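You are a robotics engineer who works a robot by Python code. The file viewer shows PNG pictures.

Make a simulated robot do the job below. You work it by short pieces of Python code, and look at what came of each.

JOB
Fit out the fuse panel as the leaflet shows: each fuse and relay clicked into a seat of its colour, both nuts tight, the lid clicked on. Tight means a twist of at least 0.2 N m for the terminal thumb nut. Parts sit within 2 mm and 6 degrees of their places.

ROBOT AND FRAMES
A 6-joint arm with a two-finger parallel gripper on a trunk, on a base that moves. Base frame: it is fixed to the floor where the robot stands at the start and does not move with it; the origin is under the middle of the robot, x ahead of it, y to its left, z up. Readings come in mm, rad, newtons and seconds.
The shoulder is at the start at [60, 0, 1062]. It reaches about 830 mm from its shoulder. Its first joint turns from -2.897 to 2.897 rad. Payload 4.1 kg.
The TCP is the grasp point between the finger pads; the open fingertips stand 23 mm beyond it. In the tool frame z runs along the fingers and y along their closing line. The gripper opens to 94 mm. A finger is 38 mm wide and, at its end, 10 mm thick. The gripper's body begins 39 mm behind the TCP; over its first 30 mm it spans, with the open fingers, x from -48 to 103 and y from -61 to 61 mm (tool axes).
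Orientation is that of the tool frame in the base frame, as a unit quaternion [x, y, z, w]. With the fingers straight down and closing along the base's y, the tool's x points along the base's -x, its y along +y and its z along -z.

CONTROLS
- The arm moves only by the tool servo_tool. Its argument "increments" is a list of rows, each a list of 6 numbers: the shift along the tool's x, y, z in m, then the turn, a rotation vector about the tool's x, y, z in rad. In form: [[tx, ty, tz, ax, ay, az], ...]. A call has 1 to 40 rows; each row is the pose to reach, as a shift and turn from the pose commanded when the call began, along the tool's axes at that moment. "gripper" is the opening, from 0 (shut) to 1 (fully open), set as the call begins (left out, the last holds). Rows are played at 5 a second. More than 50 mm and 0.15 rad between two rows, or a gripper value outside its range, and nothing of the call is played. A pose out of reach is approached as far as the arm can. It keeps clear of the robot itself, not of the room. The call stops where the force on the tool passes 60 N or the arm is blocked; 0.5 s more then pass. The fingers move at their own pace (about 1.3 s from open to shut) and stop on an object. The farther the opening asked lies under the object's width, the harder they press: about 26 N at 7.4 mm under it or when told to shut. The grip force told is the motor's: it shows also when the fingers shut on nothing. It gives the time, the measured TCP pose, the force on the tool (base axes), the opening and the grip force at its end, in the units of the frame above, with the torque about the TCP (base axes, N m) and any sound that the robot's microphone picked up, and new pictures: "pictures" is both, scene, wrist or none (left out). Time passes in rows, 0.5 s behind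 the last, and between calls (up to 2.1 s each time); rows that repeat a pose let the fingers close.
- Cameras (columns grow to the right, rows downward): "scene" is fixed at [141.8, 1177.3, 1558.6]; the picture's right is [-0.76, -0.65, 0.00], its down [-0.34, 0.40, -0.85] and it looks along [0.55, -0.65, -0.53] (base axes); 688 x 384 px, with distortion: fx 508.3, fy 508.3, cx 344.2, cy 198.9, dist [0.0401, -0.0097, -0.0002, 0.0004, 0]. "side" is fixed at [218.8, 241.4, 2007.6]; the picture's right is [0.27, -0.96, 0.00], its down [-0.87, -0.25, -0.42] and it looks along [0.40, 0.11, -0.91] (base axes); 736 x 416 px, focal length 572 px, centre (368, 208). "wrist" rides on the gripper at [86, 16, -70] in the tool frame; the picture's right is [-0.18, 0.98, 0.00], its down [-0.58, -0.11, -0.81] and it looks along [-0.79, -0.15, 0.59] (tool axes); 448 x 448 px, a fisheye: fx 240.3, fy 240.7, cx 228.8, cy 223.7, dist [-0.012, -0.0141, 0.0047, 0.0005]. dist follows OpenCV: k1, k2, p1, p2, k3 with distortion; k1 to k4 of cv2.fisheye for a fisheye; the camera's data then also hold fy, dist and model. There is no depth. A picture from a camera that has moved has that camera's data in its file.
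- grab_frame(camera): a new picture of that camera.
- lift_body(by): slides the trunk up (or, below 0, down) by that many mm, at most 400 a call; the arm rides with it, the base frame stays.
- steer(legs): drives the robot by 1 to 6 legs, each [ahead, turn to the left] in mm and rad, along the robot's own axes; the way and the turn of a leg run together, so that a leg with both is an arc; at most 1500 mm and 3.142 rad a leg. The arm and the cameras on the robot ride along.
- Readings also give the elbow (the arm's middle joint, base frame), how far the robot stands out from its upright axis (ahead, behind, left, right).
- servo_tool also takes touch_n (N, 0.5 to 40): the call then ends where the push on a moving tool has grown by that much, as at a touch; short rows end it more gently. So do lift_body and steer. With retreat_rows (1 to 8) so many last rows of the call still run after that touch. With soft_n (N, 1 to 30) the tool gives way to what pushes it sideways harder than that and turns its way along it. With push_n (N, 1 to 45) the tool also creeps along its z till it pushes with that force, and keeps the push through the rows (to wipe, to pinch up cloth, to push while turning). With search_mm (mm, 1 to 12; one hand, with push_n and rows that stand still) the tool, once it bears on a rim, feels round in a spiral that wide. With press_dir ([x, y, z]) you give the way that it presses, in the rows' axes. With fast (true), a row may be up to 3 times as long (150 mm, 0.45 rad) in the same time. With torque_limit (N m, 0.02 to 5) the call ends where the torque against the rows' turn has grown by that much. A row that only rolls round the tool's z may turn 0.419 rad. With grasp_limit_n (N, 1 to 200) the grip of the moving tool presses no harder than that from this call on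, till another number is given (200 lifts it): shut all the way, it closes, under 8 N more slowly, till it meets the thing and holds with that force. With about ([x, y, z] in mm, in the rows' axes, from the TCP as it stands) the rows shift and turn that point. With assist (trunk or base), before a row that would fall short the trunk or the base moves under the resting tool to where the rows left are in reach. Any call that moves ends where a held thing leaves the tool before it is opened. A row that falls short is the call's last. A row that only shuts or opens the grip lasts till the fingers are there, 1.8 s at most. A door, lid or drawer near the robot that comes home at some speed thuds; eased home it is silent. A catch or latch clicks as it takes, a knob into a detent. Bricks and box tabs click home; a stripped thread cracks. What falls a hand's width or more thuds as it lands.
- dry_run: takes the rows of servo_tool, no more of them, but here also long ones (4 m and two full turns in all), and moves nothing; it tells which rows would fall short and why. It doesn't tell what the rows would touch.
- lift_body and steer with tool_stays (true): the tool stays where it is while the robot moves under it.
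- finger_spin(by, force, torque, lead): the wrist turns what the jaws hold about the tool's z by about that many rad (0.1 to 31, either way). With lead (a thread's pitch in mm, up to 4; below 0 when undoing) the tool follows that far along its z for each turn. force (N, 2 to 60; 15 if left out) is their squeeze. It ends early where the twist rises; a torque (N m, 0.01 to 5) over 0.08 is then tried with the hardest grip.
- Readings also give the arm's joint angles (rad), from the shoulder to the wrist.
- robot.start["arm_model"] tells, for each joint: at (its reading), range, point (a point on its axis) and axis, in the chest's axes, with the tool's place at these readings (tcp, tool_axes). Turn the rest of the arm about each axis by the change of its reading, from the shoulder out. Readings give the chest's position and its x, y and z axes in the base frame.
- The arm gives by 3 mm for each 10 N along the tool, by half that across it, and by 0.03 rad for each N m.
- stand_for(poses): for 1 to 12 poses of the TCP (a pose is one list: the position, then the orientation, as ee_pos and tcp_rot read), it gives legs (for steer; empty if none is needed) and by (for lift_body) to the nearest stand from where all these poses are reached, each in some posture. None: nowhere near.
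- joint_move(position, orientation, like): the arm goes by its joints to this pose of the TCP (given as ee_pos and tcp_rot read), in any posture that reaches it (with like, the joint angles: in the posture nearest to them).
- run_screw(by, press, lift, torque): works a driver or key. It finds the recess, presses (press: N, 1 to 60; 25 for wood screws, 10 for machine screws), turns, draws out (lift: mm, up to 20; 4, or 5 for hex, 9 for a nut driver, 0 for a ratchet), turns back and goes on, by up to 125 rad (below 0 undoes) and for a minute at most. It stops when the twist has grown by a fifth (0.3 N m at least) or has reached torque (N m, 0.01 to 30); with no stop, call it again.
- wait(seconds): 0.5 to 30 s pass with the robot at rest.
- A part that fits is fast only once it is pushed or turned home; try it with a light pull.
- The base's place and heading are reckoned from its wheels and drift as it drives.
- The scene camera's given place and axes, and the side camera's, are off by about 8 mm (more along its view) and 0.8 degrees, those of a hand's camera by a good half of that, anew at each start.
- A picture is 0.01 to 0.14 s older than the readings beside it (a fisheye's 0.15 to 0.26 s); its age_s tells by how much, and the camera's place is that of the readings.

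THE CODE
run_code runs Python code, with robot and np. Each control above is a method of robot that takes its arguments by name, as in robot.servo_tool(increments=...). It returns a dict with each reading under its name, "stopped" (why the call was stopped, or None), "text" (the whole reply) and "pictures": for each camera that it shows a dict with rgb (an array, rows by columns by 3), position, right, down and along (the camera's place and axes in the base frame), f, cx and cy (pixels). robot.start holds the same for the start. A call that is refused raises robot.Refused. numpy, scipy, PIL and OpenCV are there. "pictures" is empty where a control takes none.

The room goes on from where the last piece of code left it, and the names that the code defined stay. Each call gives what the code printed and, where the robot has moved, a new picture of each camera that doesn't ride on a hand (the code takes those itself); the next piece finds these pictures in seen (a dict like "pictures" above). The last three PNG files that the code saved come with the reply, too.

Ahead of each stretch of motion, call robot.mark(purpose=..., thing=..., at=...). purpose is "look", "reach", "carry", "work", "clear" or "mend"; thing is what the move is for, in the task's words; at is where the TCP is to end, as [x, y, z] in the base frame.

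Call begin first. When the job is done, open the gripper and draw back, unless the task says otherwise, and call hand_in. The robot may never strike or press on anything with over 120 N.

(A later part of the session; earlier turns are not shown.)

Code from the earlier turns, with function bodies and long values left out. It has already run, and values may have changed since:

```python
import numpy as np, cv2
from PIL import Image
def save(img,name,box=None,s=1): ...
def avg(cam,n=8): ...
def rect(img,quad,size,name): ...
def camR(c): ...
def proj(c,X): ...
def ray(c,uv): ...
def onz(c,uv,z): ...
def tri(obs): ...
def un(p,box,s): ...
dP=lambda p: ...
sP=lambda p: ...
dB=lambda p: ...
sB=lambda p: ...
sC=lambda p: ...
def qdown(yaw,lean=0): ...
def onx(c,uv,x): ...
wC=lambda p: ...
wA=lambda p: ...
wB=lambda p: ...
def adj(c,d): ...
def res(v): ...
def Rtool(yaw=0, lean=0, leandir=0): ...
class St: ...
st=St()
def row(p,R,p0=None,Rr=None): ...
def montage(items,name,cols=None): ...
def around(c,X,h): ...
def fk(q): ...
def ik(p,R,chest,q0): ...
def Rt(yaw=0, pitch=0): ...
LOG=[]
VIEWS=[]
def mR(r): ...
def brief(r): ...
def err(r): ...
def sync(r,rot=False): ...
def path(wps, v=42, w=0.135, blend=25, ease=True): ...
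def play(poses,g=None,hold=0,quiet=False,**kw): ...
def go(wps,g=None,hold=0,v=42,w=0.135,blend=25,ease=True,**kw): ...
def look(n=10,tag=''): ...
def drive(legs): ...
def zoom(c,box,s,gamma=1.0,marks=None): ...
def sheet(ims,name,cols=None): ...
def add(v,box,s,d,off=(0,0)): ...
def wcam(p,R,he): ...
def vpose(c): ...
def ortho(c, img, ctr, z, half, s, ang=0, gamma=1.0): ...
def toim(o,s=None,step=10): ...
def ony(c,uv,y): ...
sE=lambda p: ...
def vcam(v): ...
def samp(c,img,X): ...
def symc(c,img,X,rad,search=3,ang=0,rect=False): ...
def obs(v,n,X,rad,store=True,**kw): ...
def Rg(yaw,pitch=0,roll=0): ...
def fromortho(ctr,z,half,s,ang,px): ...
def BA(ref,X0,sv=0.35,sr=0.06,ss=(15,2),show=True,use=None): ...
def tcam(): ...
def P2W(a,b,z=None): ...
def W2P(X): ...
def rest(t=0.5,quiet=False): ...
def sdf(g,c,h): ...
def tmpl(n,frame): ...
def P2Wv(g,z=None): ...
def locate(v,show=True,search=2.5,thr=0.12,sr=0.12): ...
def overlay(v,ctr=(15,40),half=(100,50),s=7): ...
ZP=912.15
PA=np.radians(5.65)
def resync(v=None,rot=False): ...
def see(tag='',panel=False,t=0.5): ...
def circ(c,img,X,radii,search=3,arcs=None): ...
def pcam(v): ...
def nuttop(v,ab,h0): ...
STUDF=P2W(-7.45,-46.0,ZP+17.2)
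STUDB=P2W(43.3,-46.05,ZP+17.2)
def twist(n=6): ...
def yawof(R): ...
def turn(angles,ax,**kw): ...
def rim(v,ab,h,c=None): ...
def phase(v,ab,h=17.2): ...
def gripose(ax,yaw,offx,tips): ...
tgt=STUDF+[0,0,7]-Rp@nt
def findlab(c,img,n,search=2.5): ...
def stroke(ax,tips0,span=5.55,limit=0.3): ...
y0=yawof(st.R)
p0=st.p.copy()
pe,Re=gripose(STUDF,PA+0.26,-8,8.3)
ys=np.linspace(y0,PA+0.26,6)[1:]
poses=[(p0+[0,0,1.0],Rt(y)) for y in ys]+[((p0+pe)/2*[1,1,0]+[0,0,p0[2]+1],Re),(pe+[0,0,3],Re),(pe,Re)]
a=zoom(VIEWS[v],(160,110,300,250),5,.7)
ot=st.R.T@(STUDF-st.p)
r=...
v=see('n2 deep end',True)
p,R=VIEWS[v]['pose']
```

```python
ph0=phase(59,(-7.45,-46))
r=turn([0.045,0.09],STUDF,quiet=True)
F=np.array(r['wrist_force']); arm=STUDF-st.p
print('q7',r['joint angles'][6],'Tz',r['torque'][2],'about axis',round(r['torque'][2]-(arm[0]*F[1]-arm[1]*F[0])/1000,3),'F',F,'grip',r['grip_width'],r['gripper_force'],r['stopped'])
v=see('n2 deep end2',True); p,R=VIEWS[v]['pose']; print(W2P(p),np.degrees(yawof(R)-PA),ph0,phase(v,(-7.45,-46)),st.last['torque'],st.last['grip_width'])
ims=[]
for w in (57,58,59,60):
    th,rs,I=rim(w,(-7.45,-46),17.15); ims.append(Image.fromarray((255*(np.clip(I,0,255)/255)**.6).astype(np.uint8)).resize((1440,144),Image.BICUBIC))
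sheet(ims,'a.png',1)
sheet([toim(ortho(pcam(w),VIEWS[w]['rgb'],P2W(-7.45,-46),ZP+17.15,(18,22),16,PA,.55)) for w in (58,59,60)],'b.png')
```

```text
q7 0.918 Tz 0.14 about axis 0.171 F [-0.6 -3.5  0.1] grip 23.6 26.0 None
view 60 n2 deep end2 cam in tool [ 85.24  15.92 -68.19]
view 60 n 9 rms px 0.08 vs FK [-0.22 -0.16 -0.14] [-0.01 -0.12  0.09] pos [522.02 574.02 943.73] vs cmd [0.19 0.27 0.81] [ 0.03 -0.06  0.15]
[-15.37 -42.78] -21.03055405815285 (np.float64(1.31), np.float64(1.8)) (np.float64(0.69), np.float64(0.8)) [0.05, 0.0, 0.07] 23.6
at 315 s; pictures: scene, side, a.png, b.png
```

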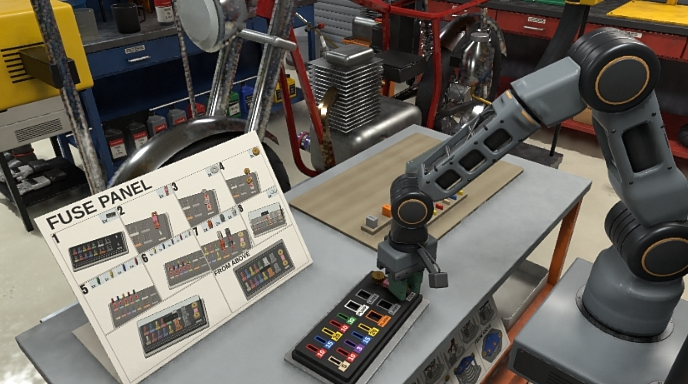

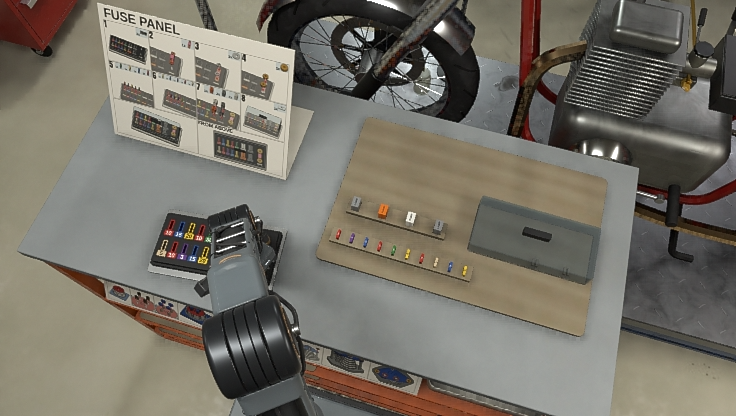

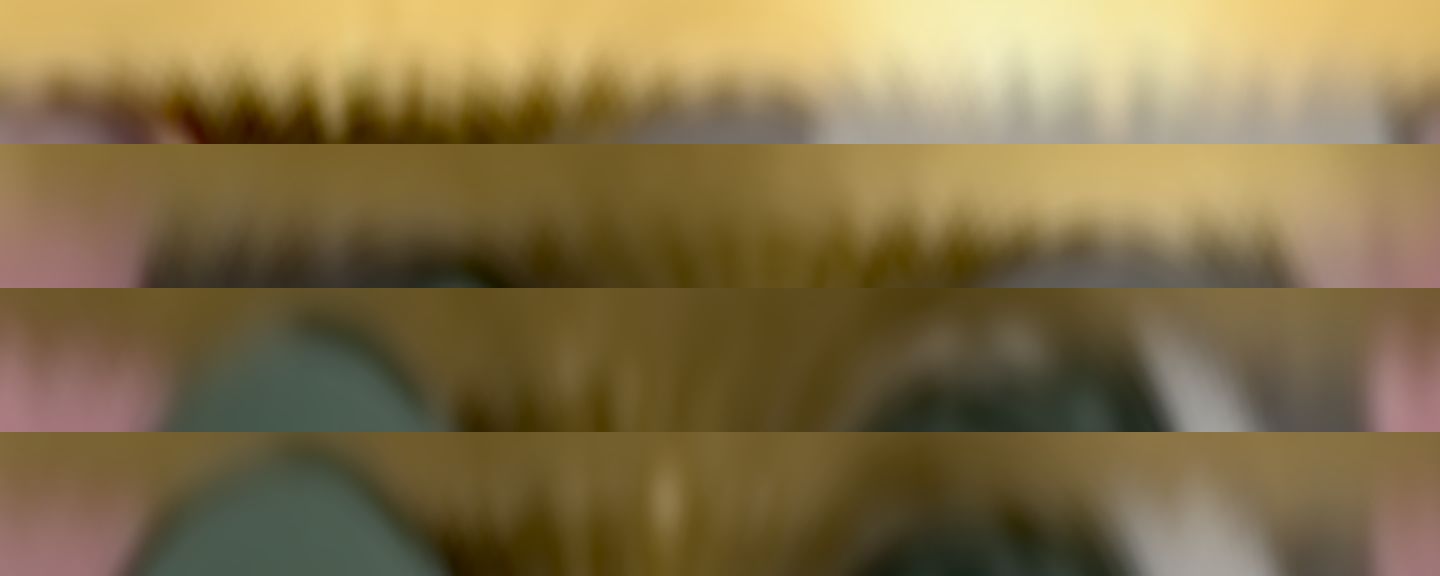

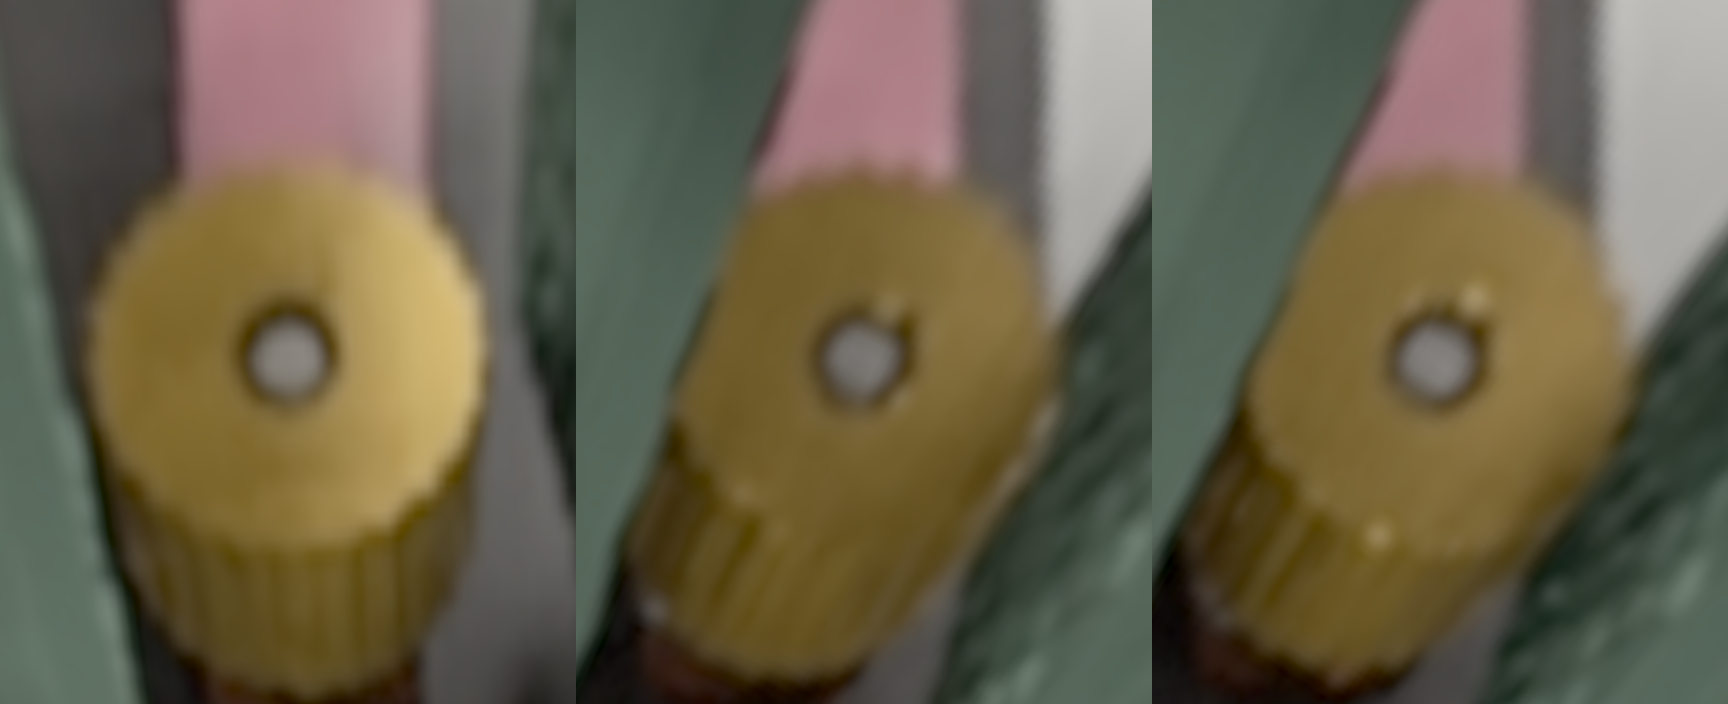

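```python
resync(); st.R=Rt(yawof(VIEWS[-1]['pose'][1]))
z0=st.p[2]; p0=st.p.copy()
for dz in (4,6.5,8.5):
    r=play([(p0-[0,0,dz-1],st.R),(p0-[0,0,dz],st.R)],hold=3,quiet=True)
    p,R=vpose(dict(q=r['joint angles'],stand=3))
    print(dz,'sank',round(z0-p[2],2),round(z0-r['ee_pos'][2],2),'F',r.get('mean force'),r['wrist_force'],r['torque'],r['grip_width'],r['gripper_force'],r['stopped'])
    if z0-p[2]>2.5: break
v=see('n2 push',True); print(st.last['mean force'],VIEWS[v]['pose'][0][2]-23-ZP,nuttop(v,(-7.45,-46),17.2))
```

```text
4 sank 0.66 -1.07 F [-3.43, -3.68, 9.75] [-3.1, -3.5, 10.2] [-0.09, -0.01, 0.0] 23.6 26.0 None
6.5 sank 1.06 0.63 F [-3.63, -4.15, 13.24] [-3.1, -3.2, 14.1] [-0.12, 0.0, -0.02] 23.6 26.0 None
8.5 sank 1.82 1.83 F [-0.2, -4.21, 12.94] [-0.7, -5.0, 12.8] [-0.11, -0.09, -0.01] 23.6 26.0 None
view 61 n2 push cam in tool [ 85.24  17.15 -69.84]
view 61 n 9 rms px 0.07 vs FK [-0.14 -0.58 -0.13] [ 0.06 -0.16 -0.  ] pos [522.05 574.01 941.78] vs cmd [ 0.03 -0.    6.55] [ 0.03 -0.44 -0.2 ]
[0.19, -4.55, 13.05] 6.629841300781891 (np.float64(17.202018025891164), array([ -7.57, -46.17]))
at 319 s; pictures: scene, side
```

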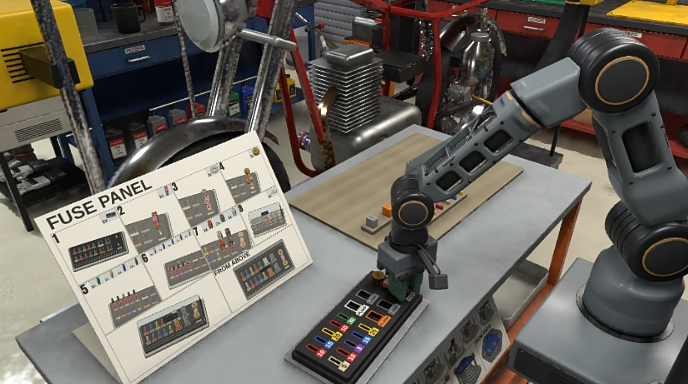

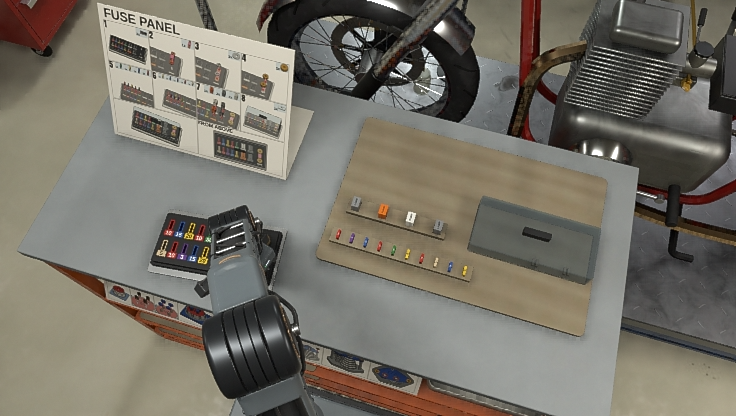

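```python
pm,Rm_=VIEWS[-1]['pose']
r=play([(st.p+[0,0,6.0],st.R)],g=31,hold=1,quiet=True)
robot.mark(purpose='work',thing='terminal thumb nut',at=[STUDF[0],STUDF[1],ZP+23+17])
y1=PA+0.5
r=go([(st.p+[0,0,14],st.R),gripose(STUDF,y1,0,21.5)],v=7,w=0.15,blend=3,quiet=True)
r=play([(st.p,st.R)],g=18,quiet=True)
v=see('n2 top hover',True); p,R=VIEWS[v]['pose']; print(W2P(p),'tips',p[2]-23-ZP,np.degrees(yawof(R)-PA),phase(v,(-7.45,-46)),st.last['grip_width'])
zoom(VIEWS[v],(160,110,300,250),6,.7).save('a.png')
```

```text
view 62 n2 top hover cam in tool [ 85.85  15.74 -71.87]
view 62 n 6 rms px 0.08 vs FK [ 0.09 -0.17 -0.12] [ 0.04 -0.06 -0.06] pos [529.32 571.71 956.7 ] vs cmd [-0.9   0.12  0.05] [ 0.15  0.12 -0.33]
[ -8.33 -45.79] tips 21.552566415546153 28.321484416416016 (np.float64(0.61), np.float64(-3.9)) 17.9
at 324 s; pictures: scene, side, a.png
```

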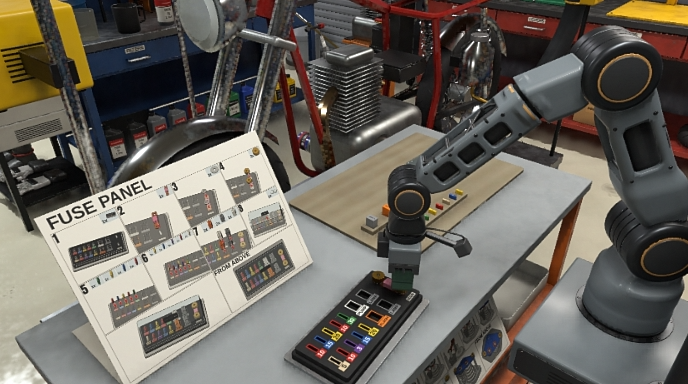

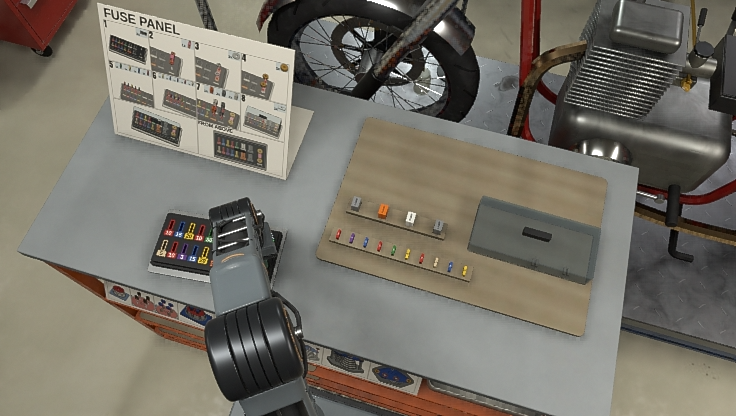

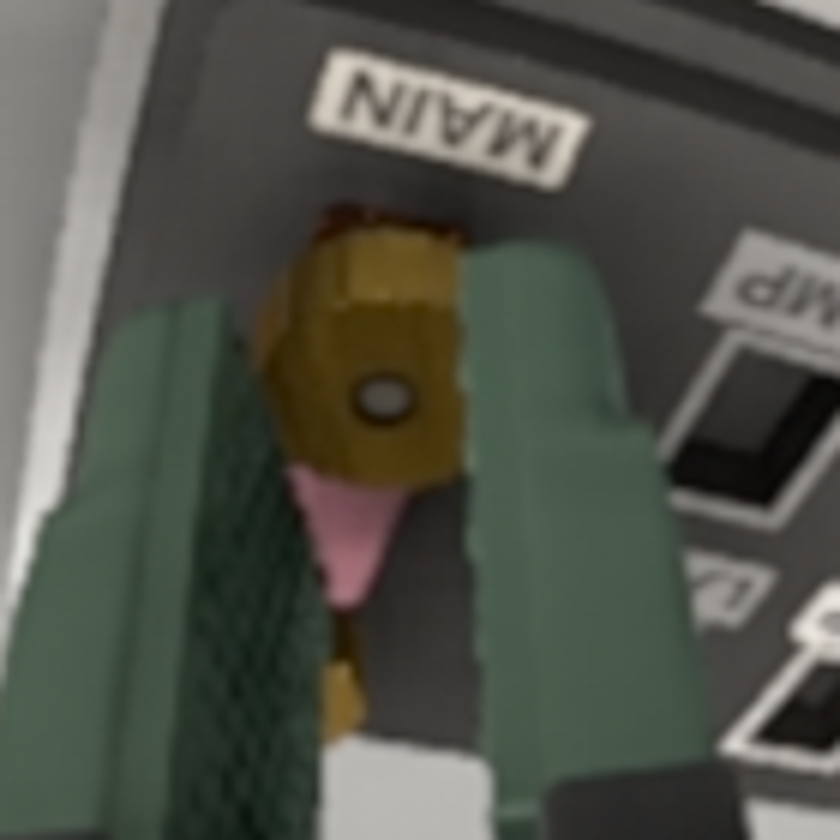

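```python
import inspect
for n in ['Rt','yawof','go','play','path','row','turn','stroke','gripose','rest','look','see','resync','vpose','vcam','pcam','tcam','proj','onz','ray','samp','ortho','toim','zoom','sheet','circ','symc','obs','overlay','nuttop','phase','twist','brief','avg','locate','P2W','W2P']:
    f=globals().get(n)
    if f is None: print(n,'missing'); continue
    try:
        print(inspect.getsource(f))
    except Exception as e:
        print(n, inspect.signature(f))
print(st.p, st.R)
print(st.last['text'])
```

```text
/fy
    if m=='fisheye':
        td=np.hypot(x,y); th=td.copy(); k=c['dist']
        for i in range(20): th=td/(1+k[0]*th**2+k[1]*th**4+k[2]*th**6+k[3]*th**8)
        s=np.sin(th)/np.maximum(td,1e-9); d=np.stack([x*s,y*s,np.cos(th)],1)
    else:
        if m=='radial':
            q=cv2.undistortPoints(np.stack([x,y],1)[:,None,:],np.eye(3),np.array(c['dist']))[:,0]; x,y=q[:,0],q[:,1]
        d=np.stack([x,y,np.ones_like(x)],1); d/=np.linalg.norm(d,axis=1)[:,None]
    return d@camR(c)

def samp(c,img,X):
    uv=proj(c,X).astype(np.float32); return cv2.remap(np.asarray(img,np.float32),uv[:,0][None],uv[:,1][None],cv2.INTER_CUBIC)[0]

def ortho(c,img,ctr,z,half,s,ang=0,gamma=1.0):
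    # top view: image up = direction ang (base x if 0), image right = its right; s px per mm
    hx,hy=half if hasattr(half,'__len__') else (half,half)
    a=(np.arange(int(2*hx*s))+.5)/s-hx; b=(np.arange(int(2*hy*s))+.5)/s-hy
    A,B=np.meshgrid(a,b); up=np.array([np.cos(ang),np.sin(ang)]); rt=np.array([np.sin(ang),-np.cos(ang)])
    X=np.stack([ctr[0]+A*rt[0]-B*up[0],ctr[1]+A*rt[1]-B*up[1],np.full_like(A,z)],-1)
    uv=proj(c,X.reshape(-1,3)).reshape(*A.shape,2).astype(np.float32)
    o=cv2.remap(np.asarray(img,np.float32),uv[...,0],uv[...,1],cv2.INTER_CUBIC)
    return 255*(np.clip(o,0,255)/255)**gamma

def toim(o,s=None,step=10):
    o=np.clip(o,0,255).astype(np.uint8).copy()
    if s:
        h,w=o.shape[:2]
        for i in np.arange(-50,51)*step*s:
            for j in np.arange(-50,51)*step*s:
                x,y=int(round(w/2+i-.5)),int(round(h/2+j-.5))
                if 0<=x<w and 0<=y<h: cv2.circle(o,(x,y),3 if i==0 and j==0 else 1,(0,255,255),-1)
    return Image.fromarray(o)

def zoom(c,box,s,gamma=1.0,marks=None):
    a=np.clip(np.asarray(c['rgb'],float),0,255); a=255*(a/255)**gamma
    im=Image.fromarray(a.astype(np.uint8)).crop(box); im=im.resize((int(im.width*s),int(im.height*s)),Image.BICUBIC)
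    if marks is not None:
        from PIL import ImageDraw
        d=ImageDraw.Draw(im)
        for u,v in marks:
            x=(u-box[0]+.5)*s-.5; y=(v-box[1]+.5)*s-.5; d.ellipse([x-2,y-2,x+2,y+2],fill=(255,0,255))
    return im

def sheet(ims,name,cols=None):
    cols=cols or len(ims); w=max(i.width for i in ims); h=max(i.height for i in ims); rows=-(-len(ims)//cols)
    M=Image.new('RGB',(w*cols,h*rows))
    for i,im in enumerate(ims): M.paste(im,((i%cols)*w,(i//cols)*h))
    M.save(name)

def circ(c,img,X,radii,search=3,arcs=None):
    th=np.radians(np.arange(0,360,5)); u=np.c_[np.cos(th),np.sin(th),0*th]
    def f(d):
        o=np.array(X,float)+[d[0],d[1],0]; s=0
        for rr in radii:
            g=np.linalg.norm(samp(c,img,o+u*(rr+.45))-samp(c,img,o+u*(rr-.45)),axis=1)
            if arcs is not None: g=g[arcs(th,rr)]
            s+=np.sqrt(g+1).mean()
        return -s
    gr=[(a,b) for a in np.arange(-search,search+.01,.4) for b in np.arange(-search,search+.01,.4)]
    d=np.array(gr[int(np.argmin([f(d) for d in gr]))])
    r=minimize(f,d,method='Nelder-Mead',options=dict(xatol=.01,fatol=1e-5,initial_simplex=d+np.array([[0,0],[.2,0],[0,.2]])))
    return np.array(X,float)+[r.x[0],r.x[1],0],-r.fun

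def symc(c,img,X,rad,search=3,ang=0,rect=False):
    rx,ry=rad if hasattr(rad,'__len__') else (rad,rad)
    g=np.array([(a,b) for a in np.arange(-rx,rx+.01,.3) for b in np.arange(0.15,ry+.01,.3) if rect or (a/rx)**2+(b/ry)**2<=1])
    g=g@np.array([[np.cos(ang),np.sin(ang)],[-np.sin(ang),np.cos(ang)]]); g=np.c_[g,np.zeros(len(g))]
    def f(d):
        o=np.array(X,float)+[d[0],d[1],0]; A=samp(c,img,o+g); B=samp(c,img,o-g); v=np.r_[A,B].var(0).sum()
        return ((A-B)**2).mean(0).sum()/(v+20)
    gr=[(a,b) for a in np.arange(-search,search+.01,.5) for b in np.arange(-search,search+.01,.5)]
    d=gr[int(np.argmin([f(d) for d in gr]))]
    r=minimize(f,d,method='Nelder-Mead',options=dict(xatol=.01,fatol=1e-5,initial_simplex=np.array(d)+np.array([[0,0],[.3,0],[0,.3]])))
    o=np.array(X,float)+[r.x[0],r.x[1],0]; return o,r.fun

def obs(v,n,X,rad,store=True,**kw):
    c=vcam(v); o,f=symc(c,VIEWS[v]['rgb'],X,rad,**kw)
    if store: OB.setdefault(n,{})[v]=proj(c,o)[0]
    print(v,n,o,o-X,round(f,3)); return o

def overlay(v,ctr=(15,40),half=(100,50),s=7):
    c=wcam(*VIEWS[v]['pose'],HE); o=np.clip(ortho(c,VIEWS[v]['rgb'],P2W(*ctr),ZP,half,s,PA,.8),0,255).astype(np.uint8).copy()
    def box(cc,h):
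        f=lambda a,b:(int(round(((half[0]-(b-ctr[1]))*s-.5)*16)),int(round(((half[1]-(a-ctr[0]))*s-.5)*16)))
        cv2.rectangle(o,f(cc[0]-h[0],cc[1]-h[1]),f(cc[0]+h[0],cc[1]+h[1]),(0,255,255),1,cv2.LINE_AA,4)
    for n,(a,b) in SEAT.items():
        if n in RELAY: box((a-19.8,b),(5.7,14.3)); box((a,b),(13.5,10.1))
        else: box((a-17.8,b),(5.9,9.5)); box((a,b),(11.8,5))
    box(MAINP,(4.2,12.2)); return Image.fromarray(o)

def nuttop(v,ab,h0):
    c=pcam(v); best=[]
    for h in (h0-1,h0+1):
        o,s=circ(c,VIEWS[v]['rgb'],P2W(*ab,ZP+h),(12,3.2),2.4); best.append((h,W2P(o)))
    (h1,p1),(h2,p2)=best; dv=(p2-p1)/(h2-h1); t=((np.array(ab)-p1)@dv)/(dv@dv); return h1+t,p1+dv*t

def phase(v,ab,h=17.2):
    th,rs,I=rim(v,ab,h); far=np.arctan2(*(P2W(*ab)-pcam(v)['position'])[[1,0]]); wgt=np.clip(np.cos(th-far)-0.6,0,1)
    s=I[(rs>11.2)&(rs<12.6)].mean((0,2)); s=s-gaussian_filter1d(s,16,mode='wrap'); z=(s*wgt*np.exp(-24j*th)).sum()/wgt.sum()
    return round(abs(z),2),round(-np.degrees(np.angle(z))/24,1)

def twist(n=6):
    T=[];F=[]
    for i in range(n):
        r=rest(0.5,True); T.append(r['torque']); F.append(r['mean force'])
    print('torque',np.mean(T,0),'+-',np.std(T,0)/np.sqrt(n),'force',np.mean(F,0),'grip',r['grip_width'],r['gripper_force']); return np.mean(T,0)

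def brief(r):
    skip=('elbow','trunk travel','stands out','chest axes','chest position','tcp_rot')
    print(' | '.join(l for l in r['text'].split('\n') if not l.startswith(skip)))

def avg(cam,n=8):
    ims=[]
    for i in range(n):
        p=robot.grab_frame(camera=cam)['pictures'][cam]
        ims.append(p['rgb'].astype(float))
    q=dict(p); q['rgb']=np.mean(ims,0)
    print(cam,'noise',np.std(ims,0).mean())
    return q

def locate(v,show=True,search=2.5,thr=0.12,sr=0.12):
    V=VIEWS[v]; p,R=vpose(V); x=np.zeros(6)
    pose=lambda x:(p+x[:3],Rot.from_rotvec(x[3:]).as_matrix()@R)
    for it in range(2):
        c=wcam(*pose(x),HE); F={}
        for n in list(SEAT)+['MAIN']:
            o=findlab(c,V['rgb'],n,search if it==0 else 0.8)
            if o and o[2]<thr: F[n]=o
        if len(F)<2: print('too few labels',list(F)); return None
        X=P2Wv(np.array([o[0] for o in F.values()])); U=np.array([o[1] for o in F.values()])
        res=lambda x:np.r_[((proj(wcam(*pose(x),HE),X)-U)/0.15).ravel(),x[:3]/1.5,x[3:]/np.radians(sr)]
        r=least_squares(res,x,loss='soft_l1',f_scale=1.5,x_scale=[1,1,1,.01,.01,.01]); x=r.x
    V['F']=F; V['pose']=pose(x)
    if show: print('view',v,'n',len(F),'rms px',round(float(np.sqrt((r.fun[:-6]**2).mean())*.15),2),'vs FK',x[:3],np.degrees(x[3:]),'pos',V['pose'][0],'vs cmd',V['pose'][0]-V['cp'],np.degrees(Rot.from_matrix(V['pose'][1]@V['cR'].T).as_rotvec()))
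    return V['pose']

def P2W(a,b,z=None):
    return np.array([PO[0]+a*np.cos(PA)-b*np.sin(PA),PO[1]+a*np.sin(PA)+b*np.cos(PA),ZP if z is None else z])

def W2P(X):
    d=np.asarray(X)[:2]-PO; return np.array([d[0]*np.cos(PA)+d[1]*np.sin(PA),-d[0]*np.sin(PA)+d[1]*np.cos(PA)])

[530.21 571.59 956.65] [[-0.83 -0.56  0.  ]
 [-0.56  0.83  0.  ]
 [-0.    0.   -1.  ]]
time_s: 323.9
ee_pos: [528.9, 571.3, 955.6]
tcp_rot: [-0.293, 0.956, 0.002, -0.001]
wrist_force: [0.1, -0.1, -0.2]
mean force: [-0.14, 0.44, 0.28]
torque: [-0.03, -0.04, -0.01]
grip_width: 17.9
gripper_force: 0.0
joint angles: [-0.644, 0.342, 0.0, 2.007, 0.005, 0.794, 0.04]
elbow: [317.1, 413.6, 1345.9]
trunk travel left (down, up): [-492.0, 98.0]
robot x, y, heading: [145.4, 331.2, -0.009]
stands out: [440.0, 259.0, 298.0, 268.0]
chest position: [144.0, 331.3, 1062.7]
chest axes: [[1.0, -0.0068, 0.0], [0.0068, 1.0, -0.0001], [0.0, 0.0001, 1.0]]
at 324 s; pictures: none, as the robot has not moved
```

```python
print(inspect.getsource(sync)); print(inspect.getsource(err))
resync(62)
tgt=P2W(*STUDF,ZP+23+17.15)
robot.mark(purpose='work',thing='terminal thumb nut',at=[float(x) for x in tgt])
p1=st.p.copy(); p1[:2]+=0.9*(tgt[:2]-p1[:2])
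r=play([(np.r_[p1[:2],p1[2]-2.0],st.R),(np.r_[p1[:2],p1[2]-4.0],st.R),(np.r_[p1[:2],p1[2]-5.0],st.R)])
print(r['torque'])
y0=yawof(st.R)
rows=[[0,0,0,0,0,0]]*6+[[0,0,0,0,0,0.15*i] for i in range(1,9)]
r=robot.servo_tool(increments=rows,push_n=45); st.last=r; LOG.append(r); brief(r)
st.R=Rt(y0-1.2); print(np.degrees(yawof(mR(r))-yawof(st.R)))
twist(3)
```

```text
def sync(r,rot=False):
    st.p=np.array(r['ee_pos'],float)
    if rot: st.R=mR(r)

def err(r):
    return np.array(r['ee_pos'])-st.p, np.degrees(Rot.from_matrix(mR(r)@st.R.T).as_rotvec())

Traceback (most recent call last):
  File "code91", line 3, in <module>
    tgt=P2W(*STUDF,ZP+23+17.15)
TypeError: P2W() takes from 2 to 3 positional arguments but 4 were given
at 324 s; pictures: none, as the robot has not moved
```

```python
print(STUDF,STUDB,st.p)
tgt=np.r_[STUDF[:2],ZP+23+17.15] if STUDF[0]>100 else P2W(STUDF[0],STUDF[1],ZP+23+17.15)
print(tgt,W2P(tgt))
assert np.linalg.norm(tgt[:2]-st.p[:2])<2.5
robot.mark(purpose='work',thing='terminal thumb nut',at=[float(x) for x in tgt])
p1=st.p.copy(); p1[:2]+=0.9*(tgt[:2]-p1[:2])
r=play([(np.r_[p1[:2],p1[2]-2.0],st.R),(np.r_[p1[:2],p1[2]-4.0],st.R),(np.r_[p1[:2],p1[2]-5.0],st.R)])
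y0=yawof(st.R)
rows=[[0,0,0,0,0,0]]*6+[[0,0,0,0,0,0.15*i] for i in range(1,9)]
r=robot.servo_tool(increments=rows,push_n=45); st.last=r; LOG.append(r); brief(r)
st.R=Rt(y0-1.2); print(np.degrees(yawof(mR(r))-yawof(st.R)))
twist(3)
```

```text
[530.21 571.59 929.35] [580.72 576.54 929.35] [529.32 571.71 956.7 ]
[530.21 571.59 952.3 ] [ -7.45 -46.  ]
time_s: 324.7 | ee_pos: [530.9, 571.8, 954.0] | wrist_force: [1.5, -0.3, 2.6] | torque: [-0.03, -0.05, 0.02] | grip_width: 17.9 | gripper_force: 0.2 | joint angles: [-0.642, 0.353, 0.0, 2.007, 0.005, 0.782, 0.038] | joints allow a turn about the tool's z of: [2.967, -2.967] | robot x, y, heading: [145.4, 331.2, -0.009]
   err [0.77 0.2  2.3 ] [ 0.36 -0.01 -0.22]
time_s: 328.0 | ee_pos: [531.1, 569.0, 952.9] | wrist_force: [2.7, -6.7, 43.2] | torque: [-0.13, 0.13, 0.18] | grip_width: 18.3 | gripper_force: 0.7 | joint angles: [-0.641, 0.36, 0.0, 2.0, -0.003, 0.777, 1.232] | joints allow a turn about the tool's z of: [1.745, -4.189] | robot x, y, heading: [145.4, 331.2, -0.009]
0.3772452659388088
torque [-0.17  0.14  0.14] +- [0.01 0.01 0.01] force [ 2.05 -6.55 43.69] grip 18.3 1.0
at 329 s; pictures: scene, side
```

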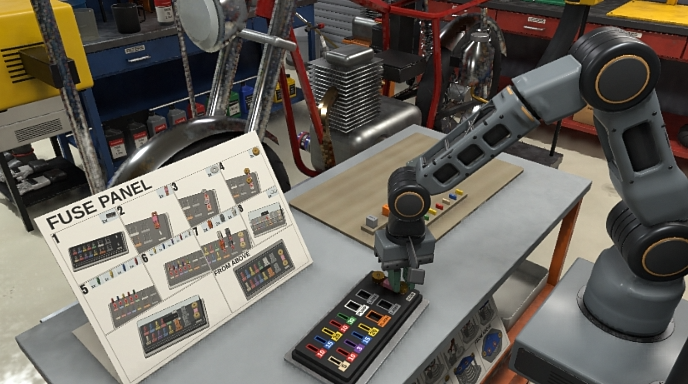

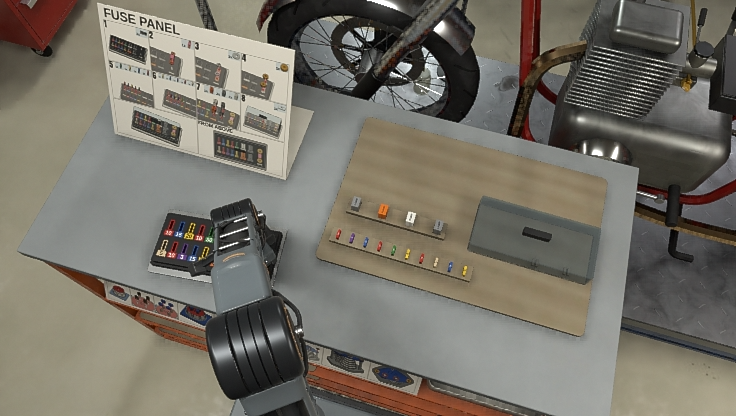

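```python
c=look(tag='pressing front nut'); v=len(VIEWS)-1; locate(v)
try: print('phase',phase(v,W2P(STUDF)))
except Exception as e: print(e)
zoom(VIEWS[v],(0,0,448,448),2.2,0.8).save('a.png')
print(len(LOG))
for r in LOG:
    if r['time_s']>130:
        print(r['time_s'],np.round(W2P(r['ee_pos']),1),round(r['ee_pos'][2]-23-ZP,1),'q7',r['joint angles'][-1],'F',r['wrist_force'],'T',r['torque'],'g',r['grip_width'],r['gripper_force'],r['stopped'] or '')
```

```text
4 25.9 
212.5 [ 42.8 -44.9] 12.9 q7 2.782 F [3.0, 2.3, 0.1] T [0.03, -0.05, 0.03] g 23.4 26.5 
214.1 [ 41.7 -46.2] 13.1 q7 2.894 F [0.4, -0.1, 0.0] T [0.01, 0.03, -0.1] g 23.4 26.2 stopped in row 4: the torque grew by the amount asked; the commanded pose is now the measured one
215.2 [ 41.6 -46. ] 13.0 q7 2.894 F [0.3, -0.9, 0.3] T [0.01, 0.02, -0.03] g 31.8 0.0 
217.4 [ 40.9 -46.1] 7.6 q7 0.356 F [0.4, 0.1, 0.3] T [-0.01, 0.01, 0.02] g 31.8 0.0 
217.9 [ 40.8 -46.1] 7.6 q7 0.358 F [-0.1, 0.4, 0.7] T [0.01, 0.02, -0.05] g 31.8 0.1 
218.6 [ 41.3 -46.4] 7.6 q7 0.356 F [-0.1, 1.5, -0.3] T [0.11, 0.01, 0.02] g 23.5 25.6 
221.1 [ 40.9 -46. ] 7.5 q7 0.609 F [0.1, -0.7, -0.8] T [0.02, 0.01, 0.27] g 23.6 26.1 
221.6 [ 40.9 -45.9] 7.5 q7 0.613 F [-1.6, -1.1, 0.7] T [0.11, -0.05, 0.12] g 23.6 25.7 
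222.1 [ 40.9 -45.9] 7.5 q7 0.614 F [-0.2, 0.1, -0.4] T [0.12, -0.04, 0.09] g 23.6 25.6 
222.6 [ 40.9 -46. ] 7.5 q7 0.614 F [0.4, 1.0, -0.3] T [-0.03, 0.02, 0.15] g 23.6 25.7 
223.1 [ 40.9 -46. ] 7.5 q7 0.614 F [0.5, 0.9, 0.0] T [-0.11, 0.08, 0.14] g 23.6 25.6 
223.6 [ 40.9 -45.9] 7.5 q7 0.614 F [0.1, 0.3, 1.5] T [-0.09, 0.05, 0.08] g 23.6 25.9 
224.6 [ 40.8 -45.8] 7.4 q7 0.614 F [-1.2, -0.4, -0.2] T [0.01, 0.02, -0.01] g 29.6 0.1 
225.8 [ 50.  -44.3] 8.5 q7 0.278 F [0.1, 0.2, 0.2] T [0.0, -0.03, -0.02] g 29.6 0.0 
226.5 [ 48.4 -44.3] 6.6 q7 0.283 F [-1.4, 0.4, 0.0] T [0.0, -0.01, -0.02] g 23.6 26.0 
227.0 [ 48.4 -44.3] 6.6 q7 0.283 F [-1.4, 0.5, 0.4] T [-0.01, 0.07, -0.02] g 23.6 26.2 
230.2 [ 48.9 -47.3] 7.2 q7 0.641 F [-0.4, -0.9, -2.5] T [0.07, -0.07, 0.22] g 23.7 25.7 
230.7 [ 48.9 -47.3] 7.2 q7 0.642 F [-0.5, -1.3, -2.7] T [0.03, 0.02, 0.08] g 23.7 25.9 
232.3 [ 48.2 -46.4] 8.1 q7 0.651 F [0.5, 0.1, -0.1] T [-0.01, 0.01, -0.01] g 32.8 0.0 
235.3 [ 222.2 -357.9] 1.5 q7 -0.072 F [0.2, -0.5, -0.3] T [0.03, 0.02, -0.02] g 32.8 0.0 
235.8 [ 222.3 -357.6] 1.6 q7 -0.072 F [-0.1, 0.4, 1.1] T [-0.01, 0.01, 0.0] g 32.8 0.2 
236.9 [ 223.1 -356.7] -16.8 q7 -0.07 F [-0.1, -0.1, -0.1] T [-0.02, -0.01, -0.01] g 32.8 0.0 
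237.4 [ 223.  -356.7] -16.4 q7 -0.07 F [-0.2, -0.3, 0.2] T [-0.01, 0.0, 0.02] g 32.8 0.0 
238.2 [ 223.  -356.7] -16.4 q7 -0.075 F [-0.6, -0.7, 0.3] T [0.04, 0.01, -0.03] g 23.5 26.4 
241.5 [ -6.8 -45.1] 31.8 q7 0.548 F [0.0, 0.2, -0.2] T [0.02, 0.0, -0.02] g 23.5 26.2 
242.0 [ -7.1 -45.2] 31.6 q7 0.548 F [-0.1, 0.3, -0.1] T [0.0, 0.01, 0.02] g 23.5 25.6 
244.1 [ -8.8 -45.4] 16.2 q7 0.55 F [-0.1, -1.1, 1.5] T [-0.06, 0.01, 0.02] g 23.5 25.8 stopped in row 7: the force on the tool changed by as much as was asked; the commanded pose now lies on the row's line, as far along as the tool got
244.6 [ -8.8 -45.3] 16.2 q7 0.552 F [1.2, -4.6, 1.5] T [-0.01, -0.01, -0.03] g 23.5 26.4 
246.5 [ -9.1 -45.4] 15.9 q7 2.786 F [-2.8, -1.0, 1.4] T [-0.04, -0.01, 0.03] g 23.5 26.1 
247.0 [ -9.1 -45.5] 15.9 q7 2.794 F [-2.3, -2.6, 0.1] T [-0.03, 0.07, -0.02] g 23.5 25.8 
247.7 [ -8. -47.] 13.9 q7 2.794 F [-0.2, 0.2, -1.0] T [0.03, 0.01, -0.03] g 30.9 0.1 
251.0 [ -8.4 -44.7] 16.4 q7 -2.756 F [0.3, -0.7, -0.5] T [-0.01, -0.02, -0.03] g 30.9 0.0 
251.7 [ -7.9 -45.1] 15.9 q7 -2.758 F [0.1, -2.6, -0.2] T [-0.07, -0.02, -0.01] g 23.9 25.5 
255.1 [ -8.9 -44.9] 15.6 q7 2.791 F [-1.1, -0.1, -0.3] T [-0.07, 0.01, 0.06] g 23.8 26.1 
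255.6 [ -8.9 -44.9] 15.6 q7 2.791 F [-0.5, -0.5, 0.2] T [-0.02, 0.03, 0.0] g 23.8 26.3 
256.3 [ -8.8 -44.7] 15.6 q7 2.791 F [0.1, 0.4, -0.2] T [0.03, -0.02, 0.0] g 30.3 0.1 
259.8 [ -8.4 -45.3] 16.1 q7 -2.763 F [-0.4, 0.3, -0.6] T [0.01, 0.01, 0.04] g 30.3 0.0 
260.5 [ -8.4 -45.3] 16.1 q7 -2.761 F [0.6, -0.7, 0.3] T [-0.03, 0.0, 0.0] g 23.8 25.7 
263.8 [ -8.9 -44.8] 15.1 q7 2.793 F [0.0, 4.0, 0.5] T [0.01, 0.0, -0.02] g 23.7 25.8 
264.3 [ -8.9 -44.9] 15.1 q7 2.791 F [-0.3, 3.7, -0.3] T [0.06, -0.01, 0.02] g 23.7 25.6 
265.0 [ -9.4 -45.7] 14.1 q7 2.791 F [0.1, -0.2, 0.2] T [-0.01, 0.03, -0.02] g 30.6 0.1 
268.4 [ -9.7 -45.9] 15.0 q7 -2.761 F [0.3, 0.1, -0.5] T [0.03, 0.02, -0.01] g 30.6 0.0 
269.1 [ -9.8 -46.8] 15.1 q7 -2.763 F [-1.3, 2.5, 0.6] T [0.03, 0.01, 0.0] g 23.4 26.4 
272.4 [ -8.9 -46.7] 14.1 q7 2.793 F [0.8, -0.5, -0.9] T [-0.01, 0.02, 0.01] g 23.4 25.7 
272.9 [ -9.  -46.8] 14.1 q7 2.791 F [0.2, -0.8, 0.6] T [-0.02, 0.01, -0.02] g 23.4 25.9 
273.9 [ -8.8 -46.6] 13.8 q7 2.793 F [0.7, -0.5, 0.1] T [-0.04, 0.0, 0.02] g 31.3 0.1 
277.2 [ -9.1 -45. ] 14.4 q7 -2.759 F [-0.1, 0.1, -0.2] T [0.0, 0.01, 0.01] g 31.3 0.0 
277.9 [ -9.  -45.2] 14.2 q7 -2.751 F [0.1, -2.1, -0.3] T [0.04, 0.01, 0.02] g 23.5 26.0 
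281.1 [ -9.2 -45.9] 13.1 q7 2.798 F [-2.9, -2.1, 0.4] T [-0.06, 0.02, 0.01] g 23.5 26.5 
281.6 [ -9.1 -45.9] 13.1 q7 2.8 F [-2.4, -1.7, 0.8] T [-0.1, 0.01, 0.01] g 23.5 26.2 
282.6 [ -7.9 -44.6] 13.6 q7 2.796 F [0.4, 0.5, 0.7] T [-0.01, -0.02, 0.0] g 31.3 0.0 
284.6 [ -9.1 -45.9] 12.6 q7 -0.01 F [-0.4, 0.9, 0.4] T [0.02, -0.01, -0.03] g 31.3 0.2 
285.3 [ -8.7 -46.4] 12.6 q7 -0.005 F [2.4, -1.2, 0.4] T [-0.07, -0.02, 0.0] g 23.9 25.9 
285.8 [ -8.7 -46.4] 12.6 q7 -0.005 F [1.1, -2.1, -0.8] T [-0.04, -0.02, -0.01] g 23.9 26.3 
288.6 [ -8.9 -46.9] 12.6 q7 1.105 F [0.3, -0.4, -0.2] T [0.05, -0.01, -0.12] g 23.6 25.8 stopped in row 9: the torque grew by the amount asked; the commanded pose is now the measured one
289.1 [ -8.9 -46.9] 12.6 q7 1.101 F [-0.4, -0.7, 0.5] T [-0.03, 0.0, -0.12] g 23.6 26.7 
290.5 [ -9.1 -46.6] 12.6 q7 1.365 F [0.6, 0.1, -0.6] T [-0.01, 0.0, 0.11] g 23.6 26.4 
291.7 [ -9.  -46.8] 12.5 q7 1.632 F [-1.5, 0.3, -0.1] T [0.03, 0.02, 0.17] g 24.2 26.1 
293.0 [ -8.9 -46.5] 12.5 q7 1.906 F [-0.8, -0.2, 0.3] T [-0.02, 0.0, 0.13] g 24.0 25.9 
293.5 [ -8.9 -46.5] 12.5 q7 1.908 F [-0.6, 0.3, 0.0] T [-0.02, 0.06, 0.12] g 24.0 26.1 
304.8 [ -9.  -46.3] 12.2 q7 1.834 F [0.2, 1.3, -0.4] T [0.01, 0.0, -0.01] g 38.0 0.1 
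305.3 [ -9.  -46.3] 12.2 q7 1.834 F [-0.3, 0.2, -1.1] T [-0.02, 0.04, 0.03] g 38.0 0.0 
307.4 [-16.3 -49.6] 7.9 q7 0.272 F [0.2, 0.7, 0.6] T [-0.01, -0.01, 0.04] g 31.8 0.0 
307.9 [-16.2 -49.4] 7.9 q7 0.274 F [0.0, -0.4, 0.7] T [-0.02, 0.0, 0.01] g 31.8 0.0 
308.8 [-16.7 -48.6] 8.1 q7 0.278 F [0.7, -0.3, -0.1] T [-0.08, -0.12, -0.08] g 23.4 25.7 
309.9 [-16.4 -46.9] 8.1 q7 0.365 F [-0.5, 0.6, 0.1] T [-0.07, -0.04, 0.06] g 23.3 26.3 
310.7 [-16.2 -45.6] 8.1 q7 0.457 F [-0.4, -1.0, -0.6] T [-0.08, -0.02, 0.14] g 23.5 26.4 
311.4 [-16.4 -46.2] 8.1 q7 0.557 F [0.7, -1.8, 0.3] T [-0.03, -0.05, 0.08] g 23.5 26.3 
312.1 [-16.1 -44.7] 8.4 q7 0.642 F [-1.3, -1.4, -0.4] T [0.01, 0.04, 0.09] g 23.5 26.1 
312.7 [-14. -44.] 9.1 q7 0.733 F [1.2, -4.5, 0.1] T [-0.02, 0.02, 0.16] g 23.6 25.8 
313.5 [-15.9 -42.4] 8.6 q7 0.827 F [3.0, -2.2, 0.3] T [-0.09, -0.04, 0.19] g 23.9 25.6 
314.0 [-15.9 -42.4] 8.6 q7 0.831 F [2.3, -2.9, -0.5] T [-0.09, 0.05, 0.08] g 23.8 25.8 
314.7 [-16.1 -43. ] 9.6 q7 0.918 F [-0.6, -3.5, 0.1] T [0.01, 0.0, 0.14] g 23.6 26.0 
315.2 [-16.1 -42.9] 9.6 q7 0.922 F [-2.3, -3.5, -1.1] T [0.05, 0.0, 0.07] g 23.6 25.8 
316.2 [-16.1 -42.9] 9.6 q7 0.927 F [-3.1, -3.5, 10.2] T [-0.09, -0.01, 0.0] g 23.6 26.0 
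317.3 [-17.  -44.5] 8.0 q7 0.929 F [-3.1, -3.2, 14.1] T [-0.12, 0.0, -0.02] g 23.6 26.0 
318.4 [-16.4 -43.7] 6.8 q7 0.932 F [-0.7, -5.0, 12.8] T [-0.11, -0.09, -0.01] g 23.6 26.0 
318.9 [-16.4 -43.7] 6.8 q7 0.932 F [-0.3, -4.4, 12.0] T [-0.08, -0.12, -0.08] g 23.6 26.9 
320.2 [-16.6 -42.7] 7.9 q7 0.92 F [0.1, 0.7, -0.2] T [0.02, 0.03, 0.02] g 31.0 0.0 
322.7 [ -8.8 -46.3] 20.6 q7 0.04 F [0.1, 0.3, 0.8] T [0.04, 0.02, 0.0] g 31.0 0.0 
323.4 [ -8.8 -46.2] 20.4 q7 0.04 F [-0.7, -0.1, 0.5] T [-0.02, 0.0, 0.02] g 17.9 0.0 
323.9 [ -8.8 -46.2] 20.5 q7 0.04 F [0.1, -0.1, -0.2] T [-0.03, -0.04, -0.01] g 17.9 0.0 
324.7 [ -6.7 -45.9] 18.9 q7 0.038 F [1.5, -0.3, 2.6] T [-0.03, -0.05, 0.02] g 17.9 0.2 
328.0 [ -6.8 -48.7] 17.8 q7 1.232 F [2.7, -6.7, 43.2] T [-0.13, 0.13, 0.18] g 18.3 0.7 
328.5 [ -6.9 -48.7] 17.6 q7 1.234 F [2.5, -6.0, 43.5] T [-0.2, 0.15, 0.16] g 18.3 0.8 
329.0 [ -6.9 -48.7] 17.6 q7 1.234 F [2.3, -6.9, 44.3] T [-0.17, 0.13, 0.15] g 18.3 1.5 
329.5 [ -6.9 -48.7] 17.6 q7 1.234 F [2.5, -6.6, 44.4] T [-0.15, 0.15, 0.12] g 18.3 1.0
at 329 s; pictures: a.png
```

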